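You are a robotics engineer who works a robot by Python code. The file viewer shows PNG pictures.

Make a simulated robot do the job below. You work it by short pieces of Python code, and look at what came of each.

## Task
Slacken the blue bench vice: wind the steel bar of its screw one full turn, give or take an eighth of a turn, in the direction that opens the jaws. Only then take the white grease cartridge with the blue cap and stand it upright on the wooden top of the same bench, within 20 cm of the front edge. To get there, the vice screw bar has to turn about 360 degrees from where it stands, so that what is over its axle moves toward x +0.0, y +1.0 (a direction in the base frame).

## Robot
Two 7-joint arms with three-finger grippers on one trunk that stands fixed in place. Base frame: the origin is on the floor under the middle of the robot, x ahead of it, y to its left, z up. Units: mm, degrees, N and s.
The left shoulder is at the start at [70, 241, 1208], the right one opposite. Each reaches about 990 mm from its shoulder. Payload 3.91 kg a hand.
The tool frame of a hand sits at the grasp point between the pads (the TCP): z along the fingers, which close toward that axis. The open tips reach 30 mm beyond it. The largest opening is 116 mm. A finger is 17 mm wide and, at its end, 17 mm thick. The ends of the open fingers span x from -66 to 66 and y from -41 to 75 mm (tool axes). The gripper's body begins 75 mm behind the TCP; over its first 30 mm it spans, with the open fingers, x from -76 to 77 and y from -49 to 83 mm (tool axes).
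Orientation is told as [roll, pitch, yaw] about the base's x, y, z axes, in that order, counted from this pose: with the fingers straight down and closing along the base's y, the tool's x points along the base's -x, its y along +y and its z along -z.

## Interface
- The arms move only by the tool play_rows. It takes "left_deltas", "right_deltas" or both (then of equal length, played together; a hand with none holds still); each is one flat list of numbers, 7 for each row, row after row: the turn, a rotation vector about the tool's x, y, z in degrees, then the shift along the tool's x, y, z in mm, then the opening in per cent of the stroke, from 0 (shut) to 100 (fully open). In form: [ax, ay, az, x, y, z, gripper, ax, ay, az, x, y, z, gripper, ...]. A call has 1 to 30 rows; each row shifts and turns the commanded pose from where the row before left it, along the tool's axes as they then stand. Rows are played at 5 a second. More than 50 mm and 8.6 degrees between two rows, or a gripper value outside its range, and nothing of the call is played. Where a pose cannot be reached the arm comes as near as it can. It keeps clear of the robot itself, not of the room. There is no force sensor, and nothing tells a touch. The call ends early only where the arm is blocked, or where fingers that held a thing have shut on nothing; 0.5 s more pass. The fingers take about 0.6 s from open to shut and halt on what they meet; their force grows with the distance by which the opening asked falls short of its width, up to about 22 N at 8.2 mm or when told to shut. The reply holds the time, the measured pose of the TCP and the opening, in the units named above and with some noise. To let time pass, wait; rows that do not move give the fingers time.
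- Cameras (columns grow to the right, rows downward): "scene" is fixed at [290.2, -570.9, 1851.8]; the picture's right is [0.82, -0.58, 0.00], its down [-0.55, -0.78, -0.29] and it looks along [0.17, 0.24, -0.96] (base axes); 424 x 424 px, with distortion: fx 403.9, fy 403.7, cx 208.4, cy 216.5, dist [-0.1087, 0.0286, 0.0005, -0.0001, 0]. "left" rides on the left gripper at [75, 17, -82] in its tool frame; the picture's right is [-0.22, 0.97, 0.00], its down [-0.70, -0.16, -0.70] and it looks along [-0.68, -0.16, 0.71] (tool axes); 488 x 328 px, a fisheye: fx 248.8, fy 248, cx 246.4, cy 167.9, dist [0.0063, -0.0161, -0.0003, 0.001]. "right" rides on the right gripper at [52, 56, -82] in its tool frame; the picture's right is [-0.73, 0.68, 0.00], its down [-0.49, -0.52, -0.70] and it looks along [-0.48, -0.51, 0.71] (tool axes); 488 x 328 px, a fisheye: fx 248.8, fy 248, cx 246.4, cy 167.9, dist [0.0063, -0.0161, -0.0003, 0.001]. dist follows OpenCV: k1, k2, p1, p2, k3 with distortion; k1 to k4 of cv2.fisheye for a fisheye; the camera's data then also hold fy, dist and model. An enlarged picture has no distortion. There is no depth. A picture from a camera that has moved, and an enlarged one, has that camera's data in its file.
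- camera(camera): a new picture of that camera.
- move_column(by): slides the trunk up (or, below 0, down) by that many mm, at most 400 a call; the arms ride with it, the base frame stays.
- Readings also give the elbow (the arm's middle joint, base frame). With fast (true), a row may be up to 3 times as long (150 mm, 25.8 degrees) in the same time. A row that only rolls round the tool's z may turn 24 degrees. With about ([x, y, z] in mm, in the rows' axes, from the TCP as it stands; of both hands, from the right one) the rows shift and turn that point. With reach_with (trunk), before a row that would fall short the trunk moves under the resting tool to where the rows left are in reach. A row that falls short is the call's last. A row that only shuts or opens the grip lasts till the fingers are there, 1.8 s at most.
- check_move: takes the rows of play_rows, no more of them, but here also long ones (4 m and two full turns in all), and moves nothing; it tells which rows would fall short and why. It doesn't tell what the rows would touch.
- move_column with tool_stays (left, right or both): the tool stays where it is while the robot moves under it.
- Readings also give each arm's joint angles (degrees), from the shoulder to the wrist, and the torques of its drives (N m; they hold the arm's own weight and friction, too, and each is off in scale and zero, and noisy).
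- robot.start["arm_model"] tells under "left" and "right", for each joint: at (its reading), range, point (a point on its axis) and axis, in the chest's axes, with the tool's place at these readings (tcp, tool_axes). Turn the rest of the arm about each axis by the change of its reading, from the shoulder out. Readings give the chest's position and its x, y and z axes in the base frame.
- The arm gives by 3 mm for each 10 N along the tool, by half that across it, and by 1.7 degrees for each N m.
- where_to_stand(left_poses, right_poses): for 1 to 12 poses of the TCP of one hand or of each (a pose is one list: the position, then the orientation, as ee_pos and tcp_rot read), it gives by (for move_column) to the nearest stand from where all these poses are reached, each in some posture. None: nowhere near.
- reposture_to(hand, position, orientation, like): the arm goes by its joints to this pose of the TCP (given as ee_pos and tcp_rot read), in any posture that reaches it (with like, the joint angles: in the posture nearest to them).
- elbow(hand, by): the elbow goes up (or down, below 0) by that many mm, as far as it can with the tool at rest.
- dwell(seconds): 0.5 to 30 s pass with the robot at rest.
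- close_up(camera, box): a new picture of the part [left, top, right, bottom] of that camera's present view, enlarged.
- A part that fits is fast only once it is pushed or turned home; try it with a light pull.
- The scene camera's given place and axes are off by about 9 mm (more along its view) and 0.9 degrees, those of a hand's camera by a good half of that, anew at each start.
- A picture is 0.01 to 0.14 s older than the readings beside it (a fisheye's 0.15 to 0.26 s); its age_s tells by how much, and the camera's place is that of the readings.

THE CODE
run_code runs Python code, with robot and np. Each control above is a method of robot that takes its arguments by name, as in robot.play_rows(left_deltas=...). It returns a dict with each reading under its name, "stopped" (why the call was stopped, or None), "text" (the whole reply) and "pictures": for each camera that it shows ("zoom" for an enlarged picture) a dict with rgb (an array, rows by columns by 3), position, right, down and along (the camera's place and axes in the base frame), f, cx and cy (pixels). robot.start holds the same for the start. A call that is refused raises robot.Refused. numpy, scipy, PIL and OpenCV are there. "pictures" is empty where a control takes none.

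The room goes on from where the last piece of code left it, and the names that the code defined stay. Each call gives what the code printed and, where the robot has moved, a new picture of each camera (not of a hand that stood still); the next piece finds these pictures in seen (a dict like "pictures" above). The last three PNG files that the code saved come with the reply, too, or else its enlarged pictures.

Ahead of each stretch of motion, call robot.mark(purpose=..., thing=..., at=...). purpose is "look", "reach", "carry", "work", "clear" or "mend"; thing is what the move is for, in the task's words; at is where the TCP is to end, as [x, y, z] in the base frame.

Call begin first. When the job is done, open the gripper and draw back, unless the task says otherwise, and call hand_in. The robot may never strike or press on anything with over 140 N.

Request:
begin()

```text
The code runs in /workdir/runs/start0.
t: 0.0
left_ee_pos: [510.6, -55.5, 1056.8]
left_tcp_rot: [0.2, 0.1, 0.0]
left_width: 115.9
left_joint angles: [148.1, -6.4, 38.0, 101.3, -3.0, -59.4, 64.1]
left_joint torques: [17.34, 4.83, 0.89, -7.23, 0.01, -0.19, 0.23]
left_elbow: [285.1, 179.6, 1504.0]
right_ee_pos: [80.2, -685.8, 1049.3]
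right_tcp_rot: [-0.1, 0.2, 0.0]
right_width: 116.0
right_joint angles: [115.2, 24.5, -98.7, 118.0, -136.9, 92.7, 10.1]
right_joint torques: [9.31, -8.68, -10.21, -2.6, 0.08, -0.13, 0.11]
right_elbow: [359.7, -425.2, 1353.6]
trunk travel left (down, up): [-745.0, 95.0]
chest position: [3.3, -2.3, 1206.7]
chest axes: [[1.0, 0.0004, -0.003], [-0.0004, 1.0, 0.0023], [0.003, -0.0023, 1.0]]
at 0 s; pictures: scene, right, left
```

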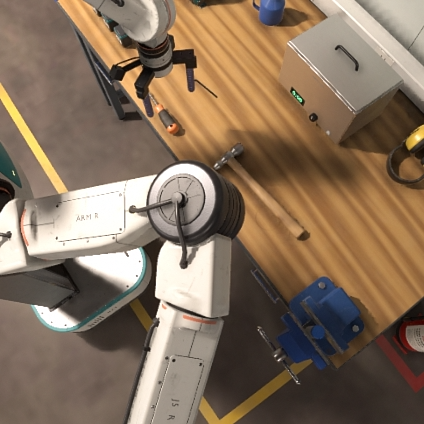

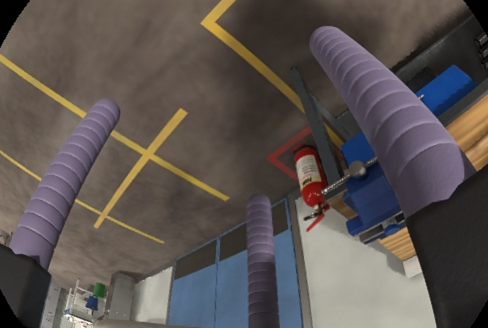

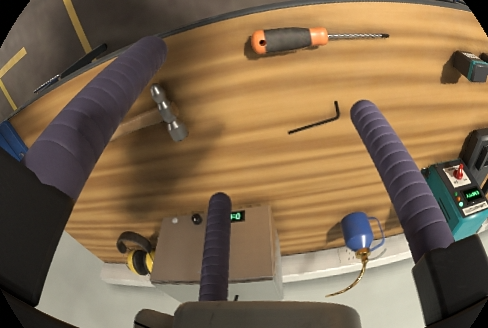

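```python
print(robot.start.keys())
print(robot.start['arm_model'])
for k,p in robot.start['pictures'].items():
    print(k,{a:b for a,b in p.items() if a!='rgb'})
from PIL import Image
r=robot.close_up(camera='scene',box=[240,260,380,400])
print(r['text'])
z1=r['pictures']['zoom'];print({a:b for a,b in z1.items() if a!='rgb'}, z1['rgb'].shape)
r=robot.close_up(camera='right',box=[300,110,440,250])
z2=r['pictures']['zoom'];print({a:b for a,b in z2.items() if a!='rgb'}, z2['rgb'].shape)
r=robot.close_up(camera='scene',box=[0,0,424,424])
```

```text
dict_keys(['stopped', 'text', 't', 'left_ee_pos', 'left_tcp_rot', 'left_width', 'left_joint angles', 'left_joint torques', 'left_elbow', 'right_ee_pos', 'right_tcp_rot', 'right_width', 'right_joint angles', 'right_joint torques', 'right_elbow', 'trunk travel left (down, up)', 'chest position', 'chest axes', 'pictures', 'arm_model'])
{'left': {'at': [148.11, -6.42, 38.02, 101.28, -2.98, -59.36, 64.14], 'range': [[-66.0, 170.0], [-23.0, 147.0], [-147.0, 147.0], [2.0, 144.0], [-164.0, 164.0], [-164.0, 164.0], [-172.0, 172.0]], 'point': [[66.4, 167.9, 0.2], [66.4, 243.8, 0.0], [124.4, 231.6, 93.9], [280.4, 183.2, 297.6], [365.9, 103.4, 243.3], [503.6, -50.3, 76.9], [503.9, -50.5, 21.9]], 'axis': [[0.0, -1.0, 0.0023], [-0.8507, 0.0012, 0.5257], [-0.5224, 0.1099, -0.8456], [0.5703, 0.7822, -0.2507], [-0.5195, 0.5799, 0.6276], [-0.7816, -0.3762, 0.4976], [-0.0051, 0.0036, 1.0]], 'slides': [False, False, False, False, False, False, False], 'tcp': [504.8, -51.1, -148.1], 'tool_axes': [[-1.0, -0.0003, -0.0051], [-0.0003, 1.0, -0.0036], [0.0051, -0.0036, -1.0]]}, 'right': {'at': [115.24, 24.51, -98.7, 118.04, -136.93, 92.66, 10.15], 'range': [[-66.0, 170.0], [-23.0, 147.0], [-147.0, 147.0], [2.0, 144.0], [-164.0, 164.0], [-164.0, 164.0],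 [-172.0, 172.0]], 'point': [[66.4, -162.3, 0.9], [66.4, -238.2, 1.1], [157.7, -284.2, 44.6], [356.4, -420.7, 144.8], [277.2, -521.1, 128.4], [73.0, -680.0, 70.9], [73.2, -680.2, 15.9]], 'axis': [[0.0, -1.0, 0.0023], [0.4292, -0.0021, -0.9032], [0.8219, -0.4139, 0.3915], [0.3676, -0.1397, -0.9194], [-0.7705, -0.5994, -0.217], [0.1551, -0.8542, -0.4962], [0.005, -0.0038, -1.0]], 'slides': [False, False, False, False, False, False, False], 'tcp': [74.1, -680.8, -154.1], 'tool_axes': [[-1.0, -0.0001, -0.005], [-0.0001, 1.0, -0.0038], [0.005, -0.0038, -1.0]]}}
scene {'position': array([ 290.2, -570.9, 1851.8]), 'right': array([ 0.8176, -0.5758,  0.    ]), 'down': array([-0.5508, -0.7821, -0.2916]), 'along': array([ 0.1679,  0.2384, -0.9565]), 'f': 403.9, 'cx': 208.4, 'cy': 216.5, 'fy': 403.7, 'dist': array([-1.087e-01,  2.860e-02,  5.000e-04, -1.000e-04,  0.000e+00]), 'model': 'radial', 'age_s': 0.033}
right {'position': array([  29.9, -628.1, 1132.8]), 'right': array([7.322e-01, 6.810e-01, 3.000e-04]), 'down': array([ 0.4872, -0.5242,  0.6985]), 'along': array([ 0.4758, -0.5113, -0.7156]), 'f': 248.8, 'cx': 246.4, 'cy': 167.9, 'fy': 248.0, 'dist': array([ 0.0063, -0.0161, -0.0003,  0.001 ]), 'model': 'fisheye', 'age_s': 0.158}
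left {'position': array([ 436.3,  -40. , 1139.6]), 'right': array([0.2238, 0.9747, 0.0023]), 'down': array([ 0.697 , -0.1617,  0.6985]), 'along': array([ 0.6812, -0.1547, -0.7155]), 'f': 248.8, 'cx': 246.4, 'cy': 167.9, 'fy': 248.0, 'dist': array([ 0.0063, -0.0161, -0.0003,  0.001 ]), 'model': 'fisheye', 'age_s': 0.225}
2.87 times; it has an f, cx and cy of its own
{'position': array([ 290.2, -570.9, 1851.8]), 'right': array([ 0.8176, -0.5758,  0.    ]), 'down': array([-0.5508, -0.7821, -0.2916]), 'along': array([ 0.1679,  0.2384, -0.9565]), 'f': 1160.4, 'cx': -90.4, 'cy': -125.5, 'age_s': 0.033} (424, 424, 3)
{'position': array([  29.9, -628.1, 1132.8]), 'right': array([7.322e-01, 6.810e-01, 3.000e-04]), 'down': array([ 0.4872, -0.5242,  0.6985]), 'along': array([ 0.4758, -0.5113, -0.7156]), 'f': 591.0, 'cx': -129.7, 'cy': 202.5, 'age_s': 0.158} (488, 488, 3)
at 0 s; pictures: 002_zoom.png, 003_zoom.png, 004_zoom.png
```

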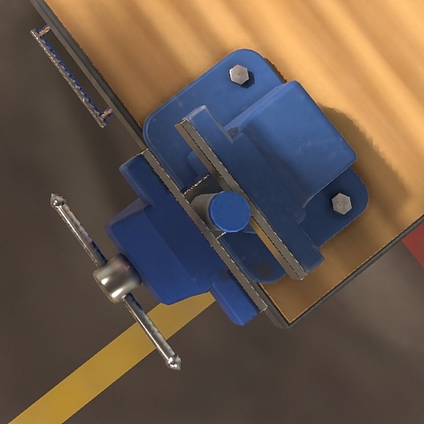

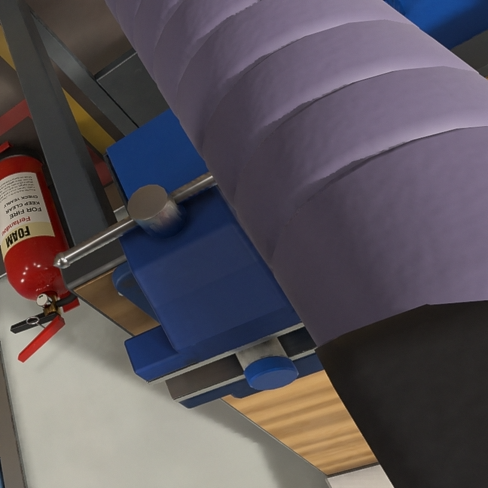

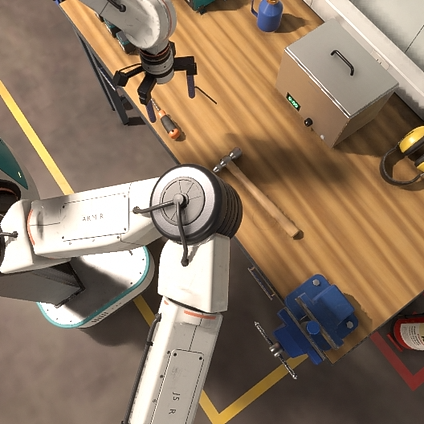

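```python
import cv2
from scipy.spatial.transform import Rotation as Rot
def ray(p,u,v):
    if p.get('model')=='fisheye':
        K=np.array([[p['f'],0,p['cx']],[0,p['fy'],p['cy']],[0,0,1.]])
        x,y=cv2.fisheye.undistortPoints(np.array([[[u,v]]],float),K,np.array(p['dist'],float))[0,0]
    elif p.get('model')=='radial':
        K=np.array([[p['f'],0,p['cx']],[0,p['fy'],p['cy']],[0,0,1.]])
        x,y=cv2.undistortPoints(np.array([[[u,v]]],float),K,np.array(p['dist'],float))[0,0]
    else:
        x,y=(u-p['cx'])/p['f'],(v-p['cy'])/p['f']
    d=x*np.array(p['right'])+y*np.array(p['down'])+np.array(p['along'])
    return np.array(p['position'],float),d/np.linalg.norm(d)
def proj(p,P):
    P=np.atleast_2d(P)-p['position']
    C=np.stack([P@p['right'],P@p['down'],P@p['along']],1)
    K=np.array([[p['f'],0,p['cx']],[0,p.get('fy',p['f']),p['cy']],[0,0,1.]])
    if p.get('model')=='fisheye':
        return cv2.fisheye.projectPoints(C[None],np.zeros(3),np.zeros(3),K,np.array(p['dist'],float))[0].reshape(-1,2)
    return cv2.projectPoints(C,np.zeros(3),np.zeros(3),K,np.array(p.get('dist',np.zeros(5)),float))[0].reshape(-1,2)
def tri(*rays):
    A=np.zeros((3,3));b=np.zeros(3)
    for o,d in rays:
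        M=np.eye(3)-np.outer(d,d);A+=M;b+=M@o
    X=np.linalg.solve(A,b)
    return X.round(1),[round(float(np.linalg.norm(np.cross(X-o,d))),1) for o,d in rays]
def onplane(r,ax,val):
    o,d=r;return (o+d*(val-o[ax])/d[ax]).round(1)
def zoom(cam,box,name=None,s=2):
    z=robot.close_up(camera=cam,box=box)['pictures']['zoom']
    if name:
        im=Image.fromarray(z['rgb']);im.resize((im.width*s,im.height*s),Image.BICUBIC).save(name+'.png')
    return z
za=zoom('scene',[250,305,335,390],'za')
zb=zoom('right',[315,150,415,250],'zb')
zc=zoom('scene',[282,295,354,367],'zc')
```

```text
at 0 s; pictures: za.png, zb.png, zc.png
```

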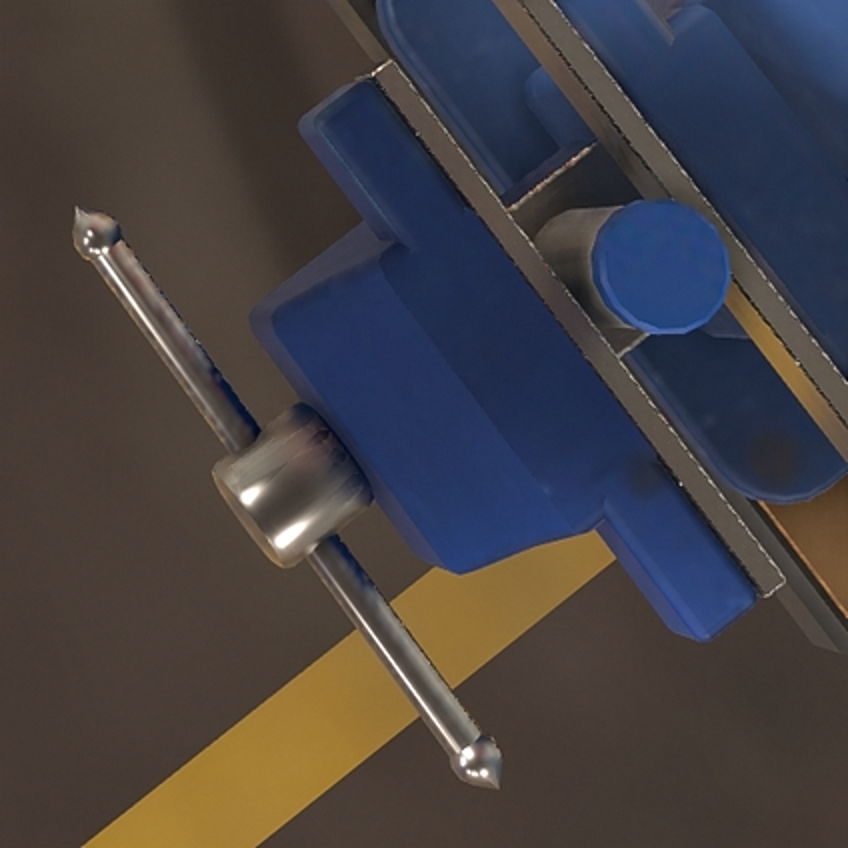

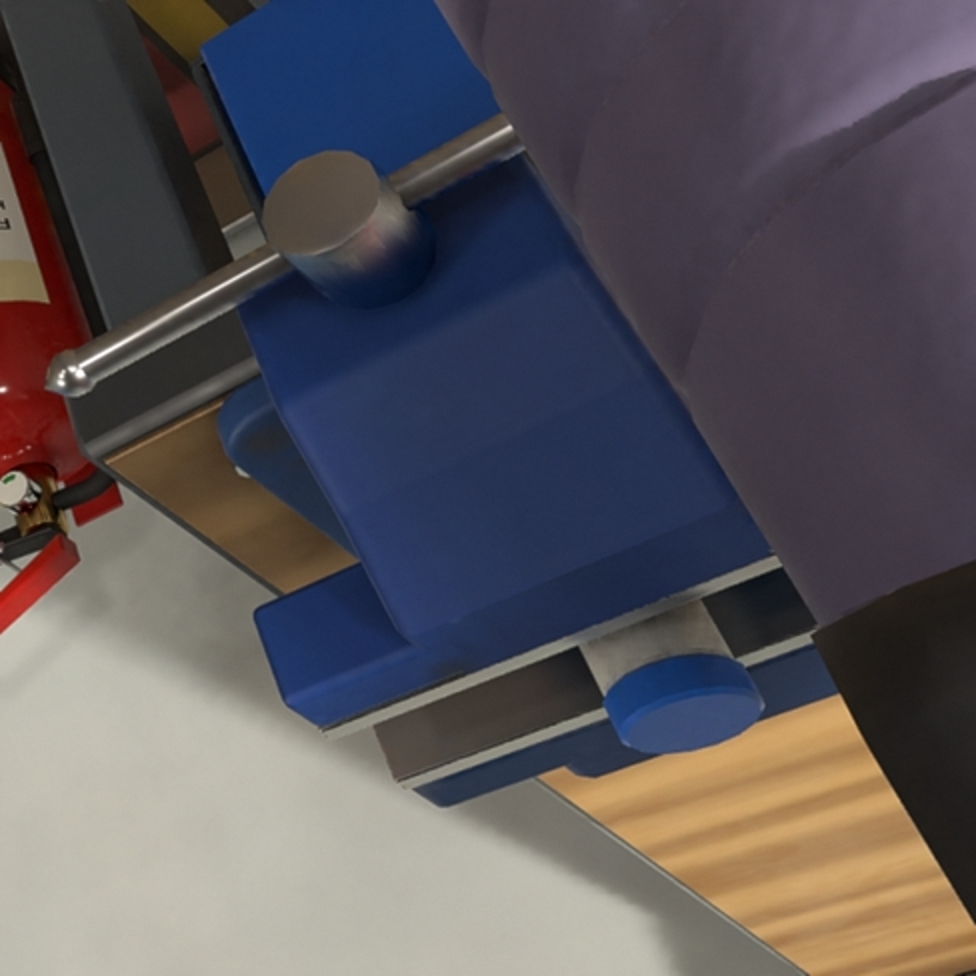

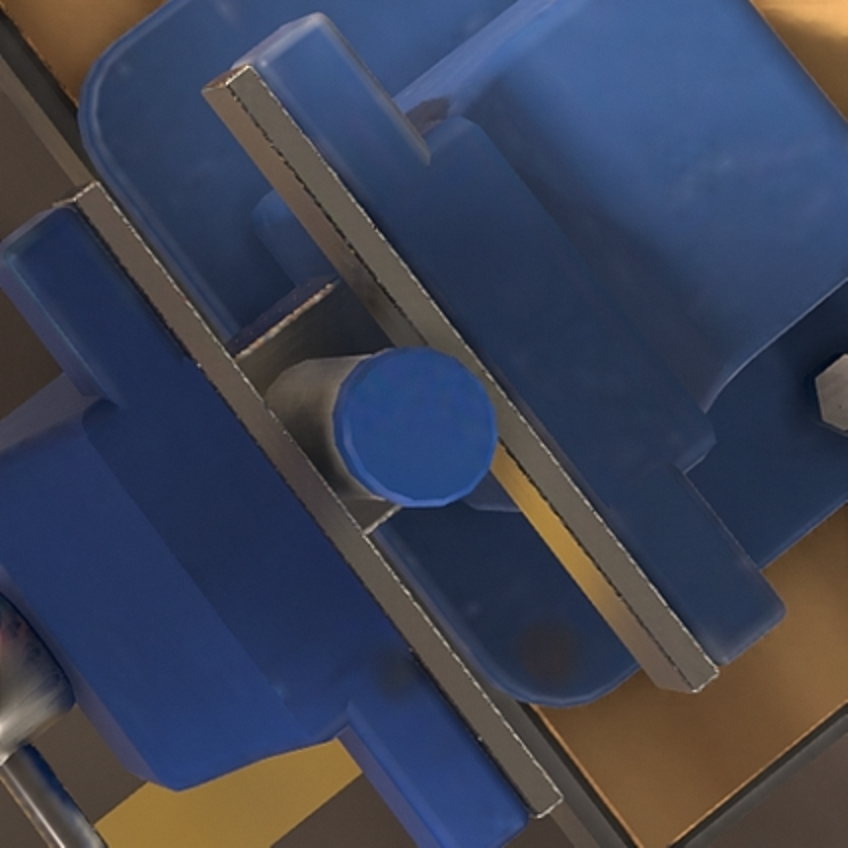

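```python
def r2(p,u,v,s=2): return ray(p,(u+.5)/s-.5,(v+.5)/s-.5)
print('ball R',tri(r2(za,478,762),r2(zb,70,373)))
print('hub face',tri(r2(za,247,517),r2(zb,322,202)))
print('cap',tri(r2(zc,419,424),r2(zb,688,717)))
print('mov jaw corner',tri(r2(zc,563,800),r2(zb,325,737)))
print('fix jaw corner',tri(r2(zc,697,692),r2(zb,400,783)))
print('bench corner',tri(r2(z1,290,323,1),r2(zb,104,459)))
for z in (860,880,900,920,940):
    print(z,onplane(r2(za,96,233),2,z),onplane(r2(za,478,762),2,z),onplane(r2(za,247,517),2,z))
```

```text
ball R (array([ 406.4, -790.3,  812.6]), [6.6, 6.6])
hub face (array([ 395.9, -708.9,  812.5]), [4.6, 4.6])
cap (array([ 499.5, -708.1,  918.7]), [5.3, 5.3])
mov jaw corner (array([ 480. , -783.8,  900.3]), [7.1, 7.1])
fix jaw corner (array([ 514.8, -782.4,  902.1]), [6.1, 6.1])
bench corner (array([ 516. , -836. ,  760.3]), [7.3, 7.3])
860 [ 401.9 -623.6  860. ] [ 402.8 -774.2  860. ] [ 391.6 -698.2  860. ]
880 [ 399.7 -622.5  880. ] [ 400.5 -770.1  880. ] [ 389.5 -695.7  880. ]
900 [ 397.4 -621.5  900. ] [ 398.3 -766.   900. ] [ 387.5 -693.1  900. ]
920 [ 395.2 -620.4  920. ] [ 396.  -761.9  920. ] [ 385.4 -690.5  920. ]
940 [ 392.9 -619.3  940. ] [ 393.7 -757.8  940. ] [ 383.4 -688.   940. ]
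at 0 s; pictures: none, as the robot has not moved
```

```python
print('hub face by right cam',onplane(r2(zb,322,202),0,396))
print('ball by right cam',onplane(r2(zb,70,373),0,406.5))
for n,(u,v) in dict(hubbase=(378,252),TR=(285,400),BR=(238,305),BL=(525,160),TL=(575,260)).items():
    print(n,[onplane(r2(zb,u,v),0,x) for x in (420,424)])
zl=zoom('scene',[100,20,210,130],'zl')
zr=zoom('right',[280,10,380,110],'zr',1)
Image.fromarray(robot.start['pictures']['right']['rgb']).resize((1464,984),Image.BICUBIC).save('r0.png')
AM=robot.start['arm_model']['right']
CH=np.array(robot.start['chest position']);CA=np.array(robot.start['chest axes']).T
def fk(q,ch=CH,ca=CA):
    R=np.eye(3);t=np.zeros(3);pts=[]
    for i in range(7):
        a=np.array(AM['axis'][i]);a/=np.linalg.norm(a);p=np.array(AM['point'][i])
        pts.append(ca@(R@p+t)+ch)
        Ri=Rot.from_rotvec(a*np.radians(q[i]-AM['at'][i])).as_matrix()
        t=R@(p-Ri@p)+t;R=R@Ri
    return ca@(R@np.array(AM['tcp'])+t)+ch, ca@R@np.array(AM['tool_axes']).T, np.array(pts)
R0=np.diag([-1.,1,-1])
def rpy2R(r): return Rot.from_euler('xyz',r,degrees=True).as_matrix()@R0
def R2rpy(R): return Rot.from_matrix(R@R0.T).as_euler('xyz',degrees=True)
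print(fk(robot.start['right_joint angles']))
print(rpy2R(robot.start['right_tcp_rot']))
```

```text
hub face by right cam [ 396.  -713.6  812.4]
ball by right cam [ 406.5 -797.5  812. ]
hubbase [array([ 420. , -712.1,  815.6]), array([ 424. , -713. ,  812.3])]
TR [array([ 420. , -748.8,  843.5]), array([ 424. , -750. ,  840.6])]
BR [array([ 420. , -750.8,  808.6]), array([ 424. , -752. ,  805.2])]
BL [array([ 420. , -671.3,  812.3]), array([ 424. , -671.7,  809. ])]
TL [array([ 420. , -673.4,  845.7]), array([ 424. , -673.9,  842.8])]
(array([  77.51364676, -683.05108151, 1050.93339908]), array([[-1.00001339, -0.00172387,  0.00211761],
       [-0.00170247,  1.00000622, -0.00212247],
       [-0.00211343, -0.00212679, -1.00002237]]), array([[  69.76762   , -164.57551   , 1207.02751   ],
       [  69.79859775, -240.47596999, 1207.05293994],
       [ 161.28485062, -286.52184108, 1250.11282442],
       [ 360.43089295, -423.13397698, 1349.27398241],
       [ 281.28930188, -523.59672553, 1332.97659407],
       [  77.0622648 , -682.62855153, 1275.93826824],
       [  77.10372683, -682.73634259, 1220.93726934]]))
[[-9.99993908e-01 -6.09233293e-06 -3.49064610e-03]
 [ 0.00000000e+00  9.99998477e-01 -1.74532837e-03]
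 [ 3.49065142e-03 -1.74531773e-03 -9.99992385e-01]]
at 0 s; pictures: zl.png, zr.png, r0.png
```

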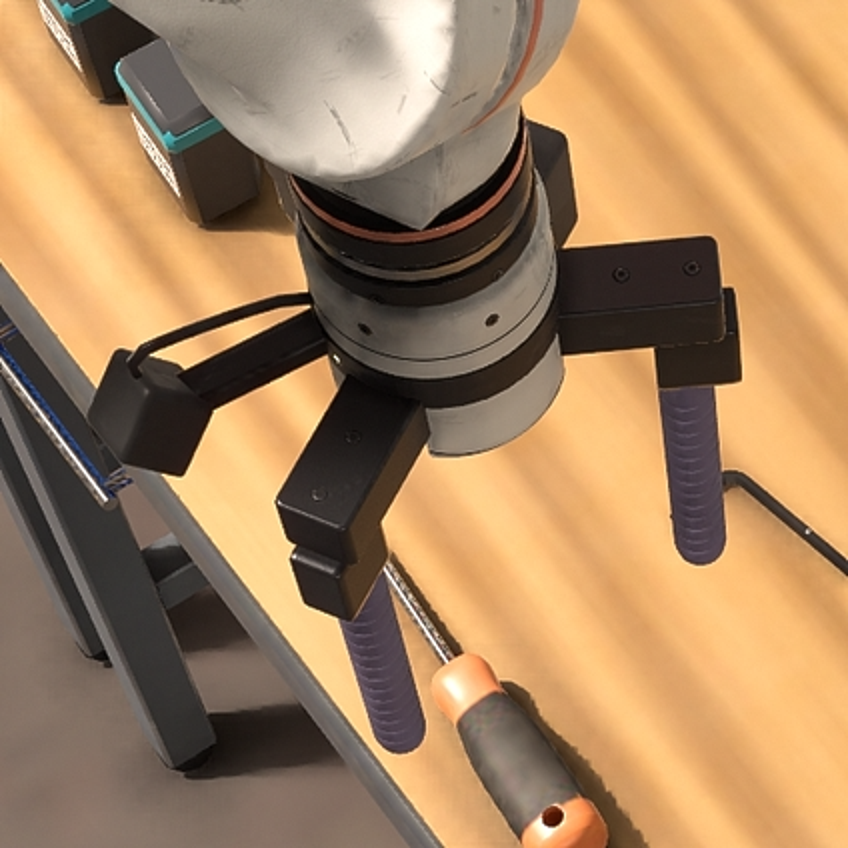

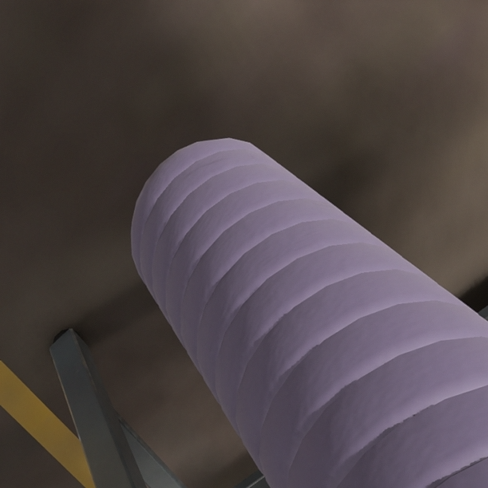

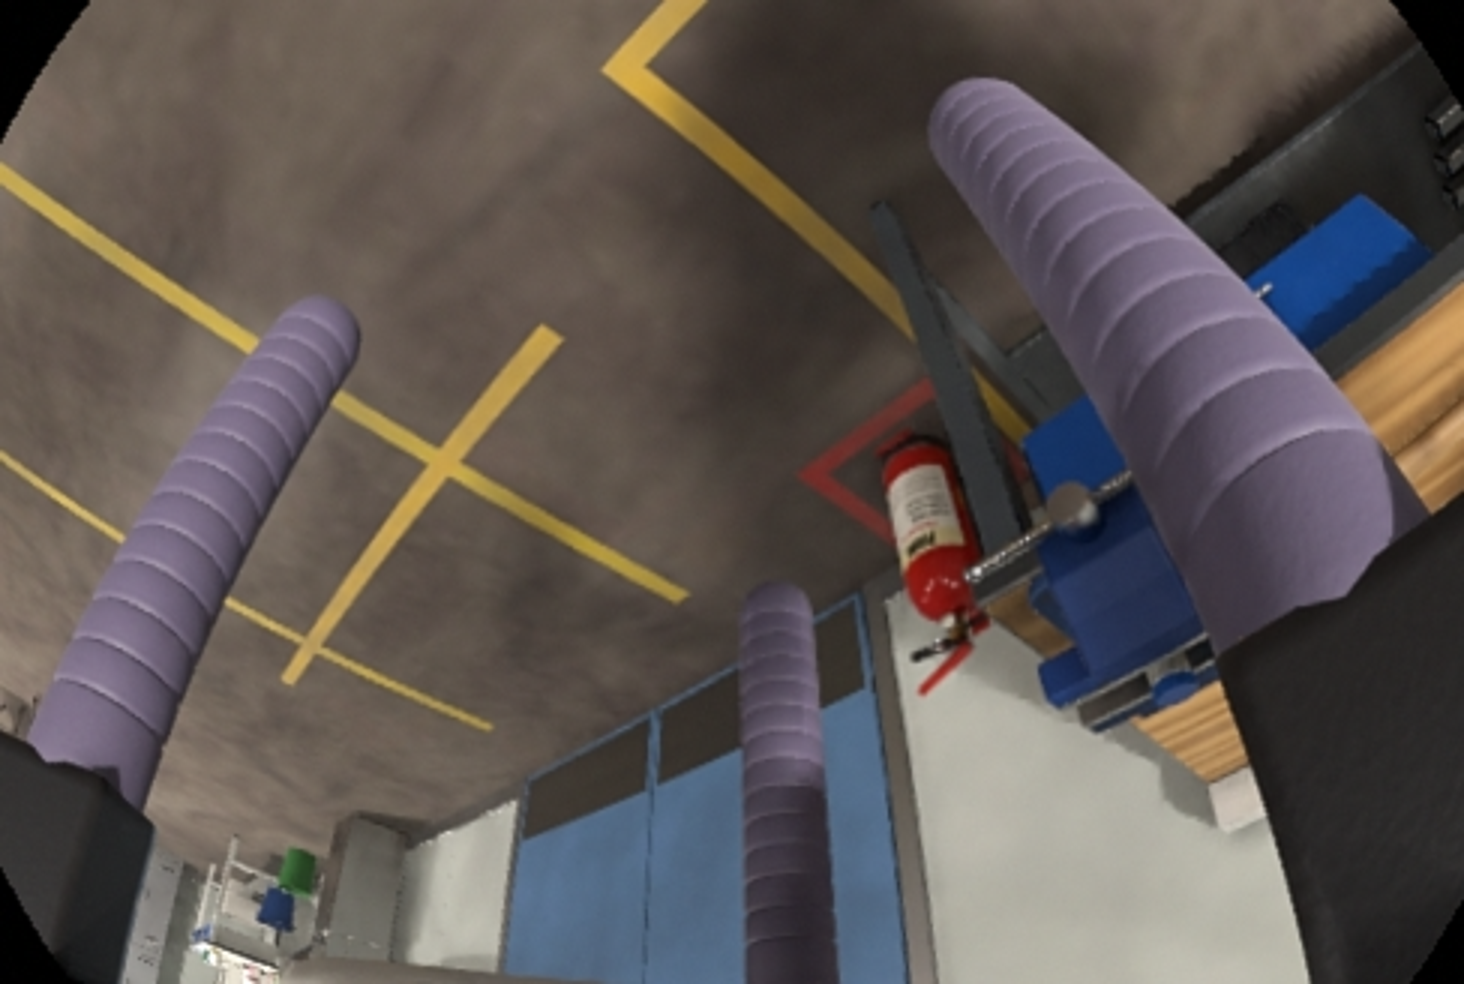

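```python
S0=robot.start
def pose(r): return np.array(r['right_ee_pos'],float),rpy2R(r['right_tcp_rot'])
p0,Rr0=pose(S0)
pr=S0['pictures']['right']
def totool(pic,p,R):
    q=dict(pic);q['position']=R.T@(pic['position']-p)
    for k in('right','down','along'):q[k]=R.T@pic[k]
    return q
ct=totool(pr,p0,Rr0);print({k:ct[k] for k in('position','right','down','along')})
def fingers(w): return [np.array([np.cos(a),np.sin(a),0])*(w/2+8.5) for a in np.radians([90,210,330])]
def sil(c,cam,r=8.5,z0=-35,z1=21.5):
    d=(cam-c)[:2];L=np.linalg.norm(d);a=np.arctan2(d[1],d[0]);b=np.arccos(r/L);out=[]
    for s in(1,-1):
        e=c+r*np.array([np.cos(a+s*b),np.sin(a+s*b),0])
        out+= [e+[0,0,z] for z in np.linspace(z0,z1,20)]
    cc=c+[0,0,z1];d=cam-cc;L=np.linalg.norm(d);d/=L;u=np.cross(d,[0,0,1]);u/=np.linalg.norm(u);v=np.cross(u,d)
    out+=[cc+d*r*r/L+r*np.sqrt(1-r*r/L/L)*(u*np.cos(t)+v*np.sin(t)) for t in np.linspace(0,np.pi,15)]
    return np.array(out)
im=cv2.resize(pr['rgb'],None,fx=3,fy=3,interpolation=cv2.INTER_CUBIC)
for c in fingers(116):
    for u,v in proj(ct,sil(c,ct['position'])):
        cv2.circle(im,(int(round(u*3+1)),int(round(v*3+1))),2,(0,255,0),-1)
Image.fromarray(im).save('ov.png')
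```

```text
{'position': array([ 50.59116295,  57.55448453, -83.42449006]), 'right': array([-0.73219449,  0.68099398, -0.00404442]), 'down': array([-0.48475881, -0.52542127, -0.69928042]), 'along': array([-0.47829501, -0.51005317,  0.71482609])}
at 0 s; pictures: ov.png
```

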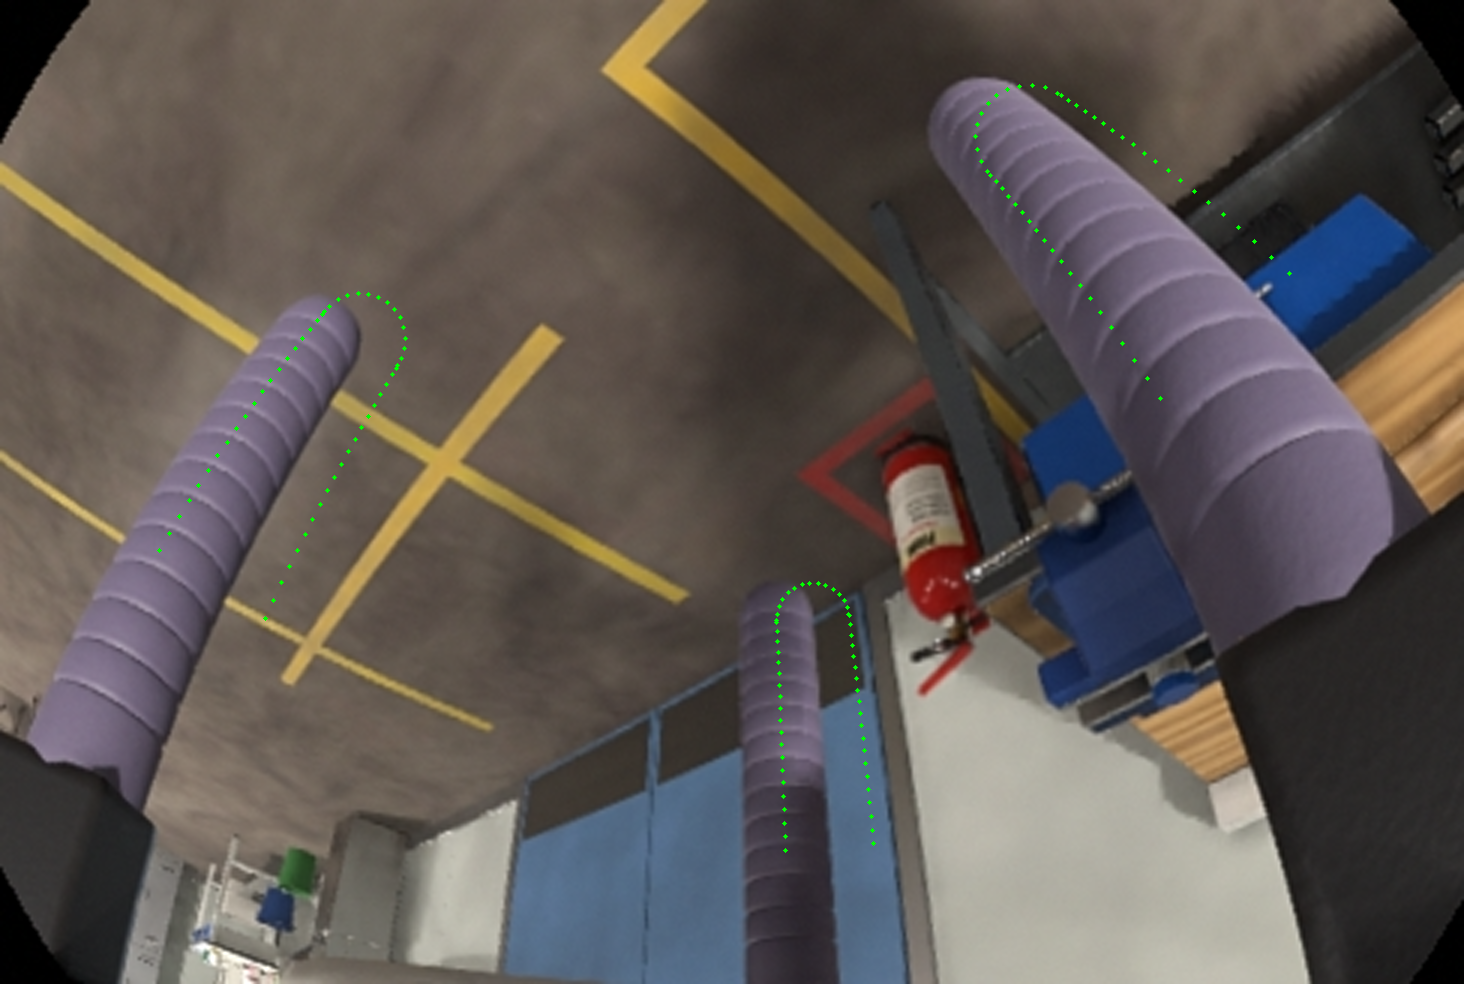

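```python
from scipy.optimize import least_squares
from scipy.ndimage import map_coordinates
rs=[robot.camera(camera='right') for i in range(6)]
print(rs[0].keys())
avg=np.mean([r['pictures']['right']['rgb'].astype(float) for r in rs],0)
print([r['pictures']['right']['position'] for r in rs])
def mkcam(x,base):
    q=dict(base);D=Rot.from_rotvec(np.radians(x[3:6])).as_matrix()
    q['position']=base['position']+x[:3]
    for k in('right','down','along'):q[k]=D@base[k]
    return q
# nominal mount
M=np.array([[-0.732,0.681,0.0],[-0.487,-0.523,-0.70],[-0.476,-0.512,0.715]]);U,_,Vt=np.linalg.svd(M);M=U@Vt
nom={k:v for k,v in pr.items() if k!='rgb'};nom.update(position=np.array([52.,56,-82]),right=M[0],down=M[1],along=M[2])
def capd(r,c,z1=21.5):
    o,d=r;zs=np.array([0,0,1.]);w=o-c
    b=d@zs;s=((w@zs)-b*(w@d))/(1-b*b);s=min(s,z1)
    return np.linalg.norm(np.cross(c+zs*s-o,d))
man={0:[(982,78),(930,135),(1100,147),(1250,293),(1030,305),(1130,470)],1:[(776,582),(740,650),(744,900),(818,660),(831,900)],2:[(320,295),(360,340),(200,425),(90,592),(285,480),(205,650)]}
F=fingers(116)
pts=[(i,(u-1)/3,(v-1)/3) for i in man for u,v in man[i]]
def res(x,pts): 
    c=mkcam(x,nom)
    return np.r_[[(capd(ray(c,u,v),F[i])-8.5-x[6])/0.2 for i,u,v in pts],x[:3]/5,x[3:6]/0.5,x[6]/0.3]
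s=least_squares(res,np.zeros(7),args=(pts,));print(s.x.round(2),(s.fun*0.2).round(2))
for it in range(2):
    c=mkcam(s.x,nom);pts=[]
    for i in range(3):
        a=proj(c,sil(F[i],c['position'],8.5,-45));b=proj(c,sil(F[i],c['position'],9.0,-45))
        for A,B in zip(a,b):
            n=(B-A)/np.linalg.norm(B-A);t=np.arange(-3,3.01,.25);P=A+t[:,None]*n
            if P[:,1].max()>326: continue
            prof=np.stack([map_coordinates(avg[...,k],[P[:,1],P[:,0]],order=3) for k in range(3)],1)
            g=np.linalg.norm(np.gradient(prof,axis=0),axis=1);j=g.argmax()
            if 1<j<len(t)-2: pts.append((i,*P[j]))
    s=least_squares(res,s.x,args=(pts,),loss='soft_l1');print(s.x.round(2),len(pts),np.std(s.fun[:-7]*.2))
XC=s.x.copy();CAM=mkcam(XC,nom)
im=cv2.resize(pr['rgb'],None,fx=3,fy=3,interpolation=cv2.INTER_CUBIC)
for c in F:
    for u,v in proj(CAM,sil(c,CAM['position'])):
        cv2.circle(im,(int(round(u*3+1)),int(round(v*3+1))),2,(0,255,0),-1)
Image.fromarray(im).save('ov.png')
def fix(pic):
    # corrected pose of a right-hand picture
    Rc=np.stack([pic['right'],pic['down'],pic['along']],1);R=Rc@M
    q=dict(pic);q['position']=pic['position']+R@XC[:3]
    for k in('right','down','along'):q[k]=R@CAM[k]
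    return q
zbf=fix(zb)
print('ball R',tri(r2(za,478,762),r2(zbf,70,373)))
print('hub face',tri(r2(za,247,517),r2(zbf,322,202)))
print('cap',tri(r2(zc,419,424),r2(zbf,688,717)))
print('mov jaw corner',tri(r2(zc,563,800),r2(zbf,325,737)))
print('fix jaw corner',tri(r2(zc,697,692),r2(zbf,400,783)))
print('bench corner',tri(r2(z1,290,323,1),r2(zbf,104,459)))
```

```text
dict_keys(['stopped', 'text', 'taken', 'pictures'])
[array([  29.9, -628.1, 1132.8]), array([  29.9, -628.1, 1132.8]), array([  29.9, -628.1, 1132.8]), array([  29.9, -628.1, 1132.8]), array([  29.9, -628.1, 1132.8]), array([  29.9, -628.1, 1132.8])]
[-6.32  7.08  1.29  0.47 -0.83 -0.38 -0.05] [-0.07  0.    0.33 -0.15  0.32 -0.25  0.04  0.19 -0.29  0.27 -0.45  0.12
 -0.2  -0.44  0.35 -0.17  0.37 -0.25  0.28  0.05  0.19 -0.33 -0.15 -0.04]
[-6.11  6.76  0.85  0.19 -1.   -0.39 -0.05] 161 0.2640420776561263
[-6.06  6.78  0.75  0.21 -1.02 -0.4  -0.06] 162 0.2799398378881996
ball R (array([ 405.8, -781.8,  829.8]), [1.4, 1.4])
hub face (array([ 394.6, -702.2,  830.1]), [0.1, 0.1])
cap (array([ 496.9, -701.4,  932.6]), [0.5, 0.5])
mov jaw corner (array([ 478.4, -775.6,  914.6]), [1.9, 1.9])
fix jaw corner (array([ 512.4, -774.1,  917. ]), [1.0, 1.0])
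bench corner (array([ 513. , -825.7,  781.2]), [1.8, 1.8])
at 0 s; pictures: ov.png
```

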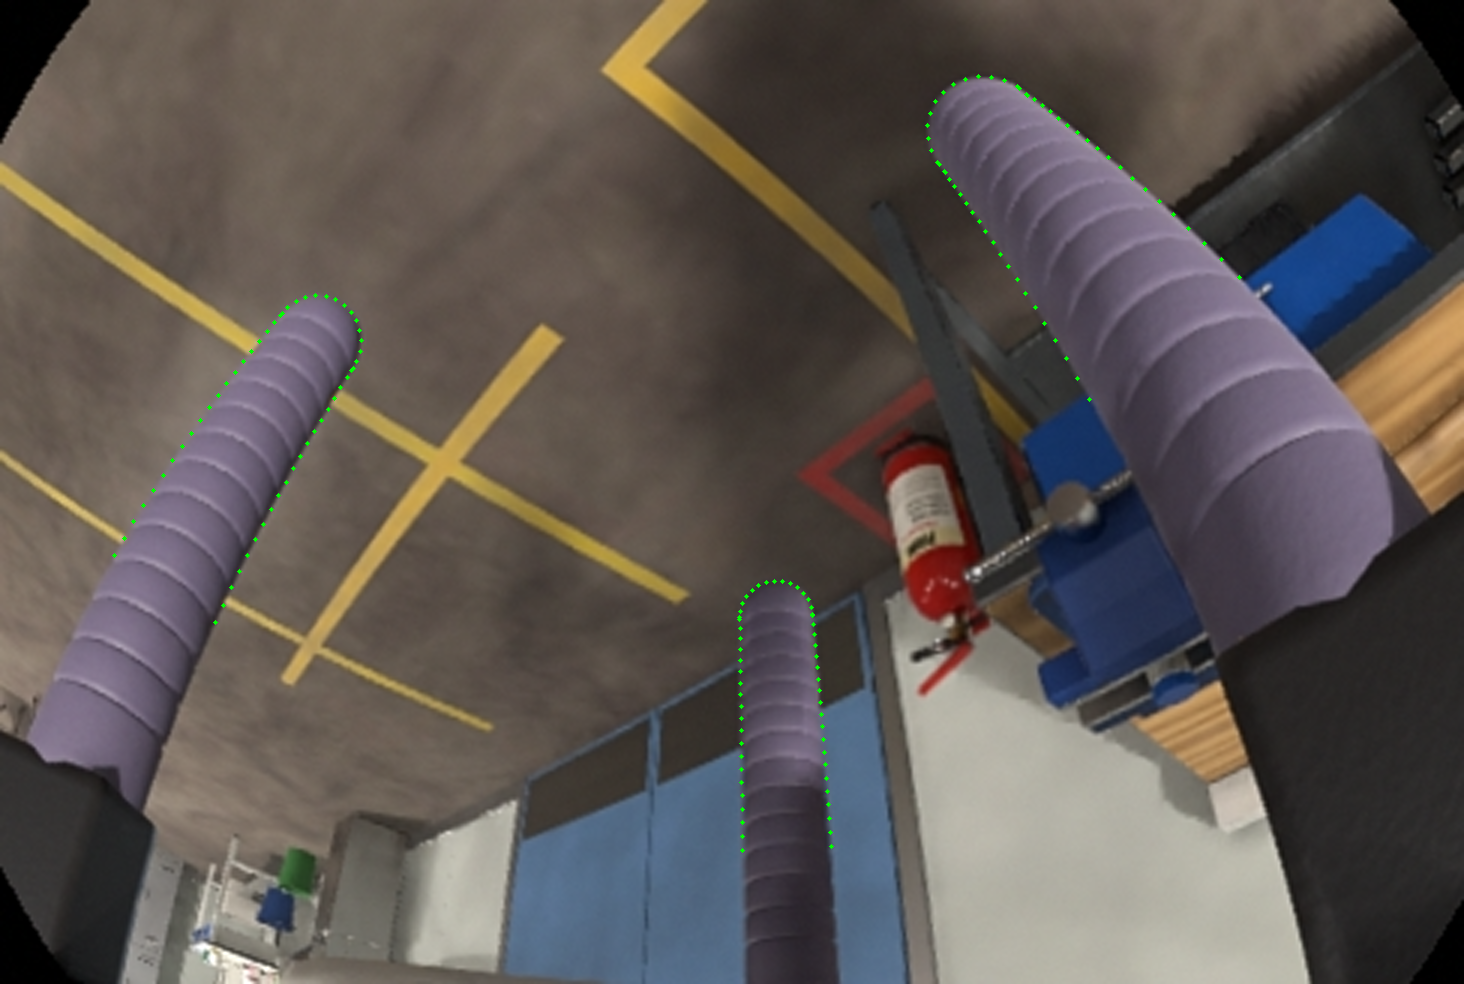

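```python
def capd2(r,c,z1=21.5):
    o,d=r;zs=np.array([0,0,1.]);w=o-c
    b=d@zs;s=((w@zs)-b*(w@d))/(1-b*b);s=min(s,z1)
    return np.linalg.norm(np.cross(c+zs*s-o,d)),s
FP=list(pts)
def res2(x,pts):
    c=mkcam(x,nom);out=[]
    for i,u,v in pts:
        d,z=capd2(ray(c,u,v),F[i]);out.append((d-8.5-x[6]-x[7]*(21.5-z)/60)/0.2)
    return np.r_[out,x[:3]/4,x[3:6]/0.4,x[6]/0.5,x[7]/2]
s2=least_squares(res2,np.r_[XC,0],args=(FP,),loss='soft_l1');print(s2.x.round(2),np.std(s2.fun[:-8]*.2))
def rows_from(p,R,poses):
    out=[]
    for P,Q,g in poses:
        out+=list(np.degrees(Rot.from_matrix(R.T@Q).as_rotvec()))+list(R.T@(P-p))+[g]
        p,R=P,Q
    return [float(v) for v in out]
def ease(n): 
    t=np.arange(1,n+1)/n;return t*t*(3-2*t)
def slerp(R,Q,s): return R@Rot.from_rotvec(Rot.from_matrix(R.T@Q).as_rotvec()*s).as_matrix()
def line(p,R,P,Q,n,g=100): return [(p+(P-p)*s,slerp(R,Q,s),g) for s in ease(n)]
RW=Rot.from_euler('y',-65,degrees=True).as_matrix()@rpy2R([0,0,30])
TB=F[1]+[0,0,21.5]
print(R2rpy(RW),[ (RW@(f+[0,0,21.5])).round(1) for f in F],RW@CAM['position'])
AX=np.array([405.,-702,828])
def tip(a,r=64,dx=6): a=np.radians(a);return AX+[dx,r*np.cos(a),-r*np.sin(a)]
Ppre=tip(-25,dx=-55)-RW@TB
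print(Ppre)
path=line(p0,Rr0,Ppre,RW,6)+[(tip(a)-RW@TB,RW,100) for a in np.linspace(-25,348,16)]
print(robot.check_move(right_deltas=rows_from(p0,Rr0,path))['text'])
def ik(q,P,Q):
    q=np.array(q,float)
    for it in range(30):
        p,R,_=fk(q);e=np.r_[P-p,Rot.from_matrix(Q@R.T).as_rotvec()*300]
        if np.linalg.norm(e)<.05:break
        J=np.zeros((6,7))
        for j in range(7):
            d=q.copy();d[j]+=.01;p2,R2,_=fk(d);J[:,j]=np.r_[p2-p,Rot.from_matrix(R2@R.T).as_rotvec()*300]/.01
        q+=np.linalg.pinv(J)@e
    return q
q=S0['right_joint angles']
for P,Q,g in line(p0,Rr0,Ppre,RW,14)+path[6:]:
    q=ik(q,P,Q);print(q.round(0),fk(q)[2][3].round(0))
```

```text
[-6.04  6.77  0.82  0.2  -1.03 -0.41 -0.03 -0.07] 0.2774347823188737
[-46.99692847 -51.71009587  53.79601025] [array([  5.4,  57.6, -39.2]), array([47.6, -0. , 51.2]), array([  5.4, -57.6, -39.2])] [-103.71278695   31.40328093  -30.16870507]
[ 302.41026817 -643.99630163  803.86439354]
every row is in reach
[ 115.   24.  -98.  118. -136.   92.   10.] [ 361. -423. 1348.]
[ 116.   24.  -96.  119. -133.   92.    8.] [ 360. -422. 1352.]
[ 117.   25.  -94.  120. -129.   91.    5.] [ 356. -423. 1358.]
[ 120.   25.  -91.  122. -124.   90.    1.] [ 349. -428. 1366.]
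[ 122.   27.  -88.  123. -118.   89.   -4.] [ 338. -437. 1374.]
[ 125.   30.  -83.  124. -112.   88.  -11.] [ 322. -452. 1379.]
[ 128.   34.  -79.  124. -107.   88.  -19.] [ 301. -474. 1380.]
[ 131.   39.  -74.  122. -104.   88.  -28.] [ 277. -500. 1374.]
[ 133.   46.  -70.  120. -102.   89.  -36.] [ 251. -526. 1361.]
[ 135.   52.  -66.  116. -101.   90.  -42.] [ 225. -550. 1342.]
[ 136.   58.  -62.  113. -102.   91.  -48.] [ 202. -569. 1320.]
[ 136.   63.  -59.  110. -103.   91.  -51.] [ 183. -582. 1301.]
[ 136.   66.  -57.  107. -104.   91.  -53.] [ 170. -589. 1286.]
[ 137.   67.  -56.  106. -105.   91.  -54.] [ 165. -592. 1281.]
[136.  66. -48. 105. -99.  81. -49.] [ 175. -588. 1286.]
[135.  71. -44. 102. -99.  78. -51.] [ 158. -597. 1261.]
[ 133.   76.  -39.   98. -101.   73.  -49.] [ 136. -605. 1234.]
[ 131.   82.  -35.   92. -104.   69.  -46.] [ 111. -610. 1208.]
[ 131.   87.  -31.   85. -109.   65.  -40.] [  91. -611. 1188.]
[ 132.   89.  -30.   80. -114.   63.  -34.] [  80. -611. 1178.]
[ 131.   89.  -30.   76. -116.   64.  -30.] [  83. -611. 1181.]
[ 130.   85.  -32.   76. -115.   68.  -28.] [ 101. -611. 1197.]
[ 128.   78.  -37.   78. -111.   74.  -29.] [ 130. -607. 1221.]
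[ 130.   72.  -44.   82. -108.   80.  -31.] [ 157. -599. 1248.]
[ 132.   67.  -49.   88. -105.   83.  -33.] [ 176. -590. 1274.]
[ 134.   63.  -52.   94. -103.   85.  -37.] [ 188. -582. 1294.]
[ 136.   61.  -53.  100. -102.   86.  -41.] [ 194. -577. 1306.]
[ 136.   61.  -52.  104. -100.   85.  -45.] [ 192. -577. 1306.]
[136.  64. -50. 105. -99.  83. -48.] [ 184. -583. 1295.]
[134.  68. -46. 104. -99.  80. -50.] [ 170. -592. 1273.]
at 0 s; pictures: scene
```

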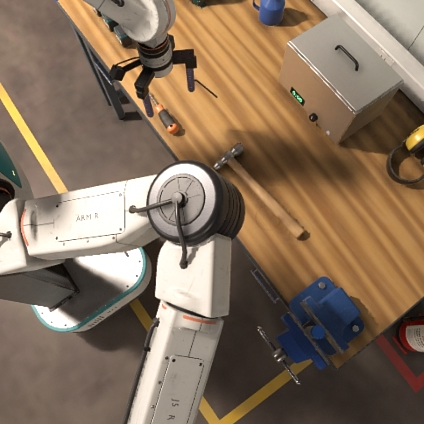

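```python
robot.mark(purpose='reach',thing='steel bar of the vice screw',at=[float(v) for v in Ppre])
r=robot.play_rows(right_deltas=rows_from(p0,Rr0,line(p0,Rr0,Ppre,RW,14)))
print(r['text']);print(Ppre,R2rpy(RW));S1=r
```

```text
t: 3.9
left_ee_pos: [510.5, -56.0, 1056.9]
left_tcp_rot: [0.2, 0.1, 0.0]
left_width: 115.9
left_joint angles: [148.0, -6.4, 38.0, 101.1, -2.9, -59.5, 64.1]
left_joint torques: [17.57, 4.97, 1.01, -7.24, 0.0, -0.19, 0.2]
left_elbow: [285.1, 179.6, 1504.0]
right_ee_pos: [301.0, -642.3, 806.2]
right_tcp_rot: [-47.3, -52.0, 54.0]
right_width: 116.0
right_joint angles: [136.8, 66.6, -56.7, 107.5, -105.2, 92.0, -55.0]
right_joint torques: [4.83, -18.86, -1.16, 0.37, 0.22, 0.81, 0.1]
right_elbow: [164.0, -589.1, 1285.1]
right joints allow a turn about the tool's z of: [230.0, -120.0]
trunk travel left (down, up): [-745.0, 95.0]
chest position: [2.8, -2.7, 1206.7]
chest axes: [[1.0, 0.0, -0.0025], [0.0, 1.0, 0.0027], [0.0025, -0.0027, 1.0]]
[ 302.41026817 -643.99630163  803.86439354] [-46.99692847 -51.71009587  53.79601025]
at 4 s; pictures: scene, right
```

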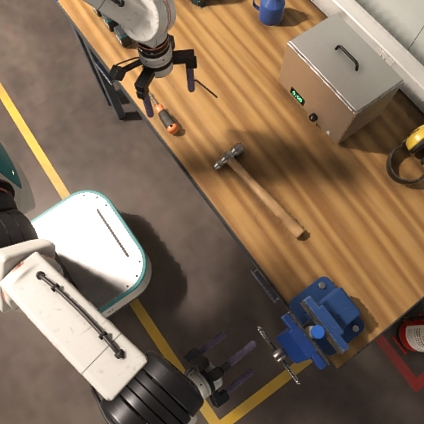

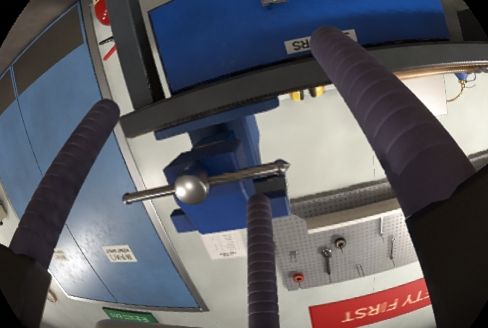

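```python
p1,R1=pose(S1)
pc=robot.camera(camera='right')['pictures']['right']
print(totool(pc,p1,R1)['position'])
def campose(pic):
    R=np.stack([pic['right'],pic['down'],pic['along']],1)@M
    U,_,Vt=np.linalg.svd(R);R=U@Vt
    return pic['position']-R@nom['position'],R
print(campose(pr)[0],R2rpy(campose(pr)[1]),campose(pc)[0],R2rpy(campose(pc)[1]))
zd=zoom('right',[115,85,305,275],'zd')
ze=zoom('scene',[195,305,310,420],'ze')
zf=zoom('right',[155,135,265,245],'zf')
```

```text
[ 50.82890513  56.10035146 -80.80348365]
[  81.84495039 -684.00185923 1050.69820791] [ 0.0755132   0.03092855 -0.01100695] [ 302.50412877 -641.48338788  806.63456412] [-47.32613343 -52.03846942  54.10682854]
at 4 s; pictures: zd.png, ze.png, zf.png
```

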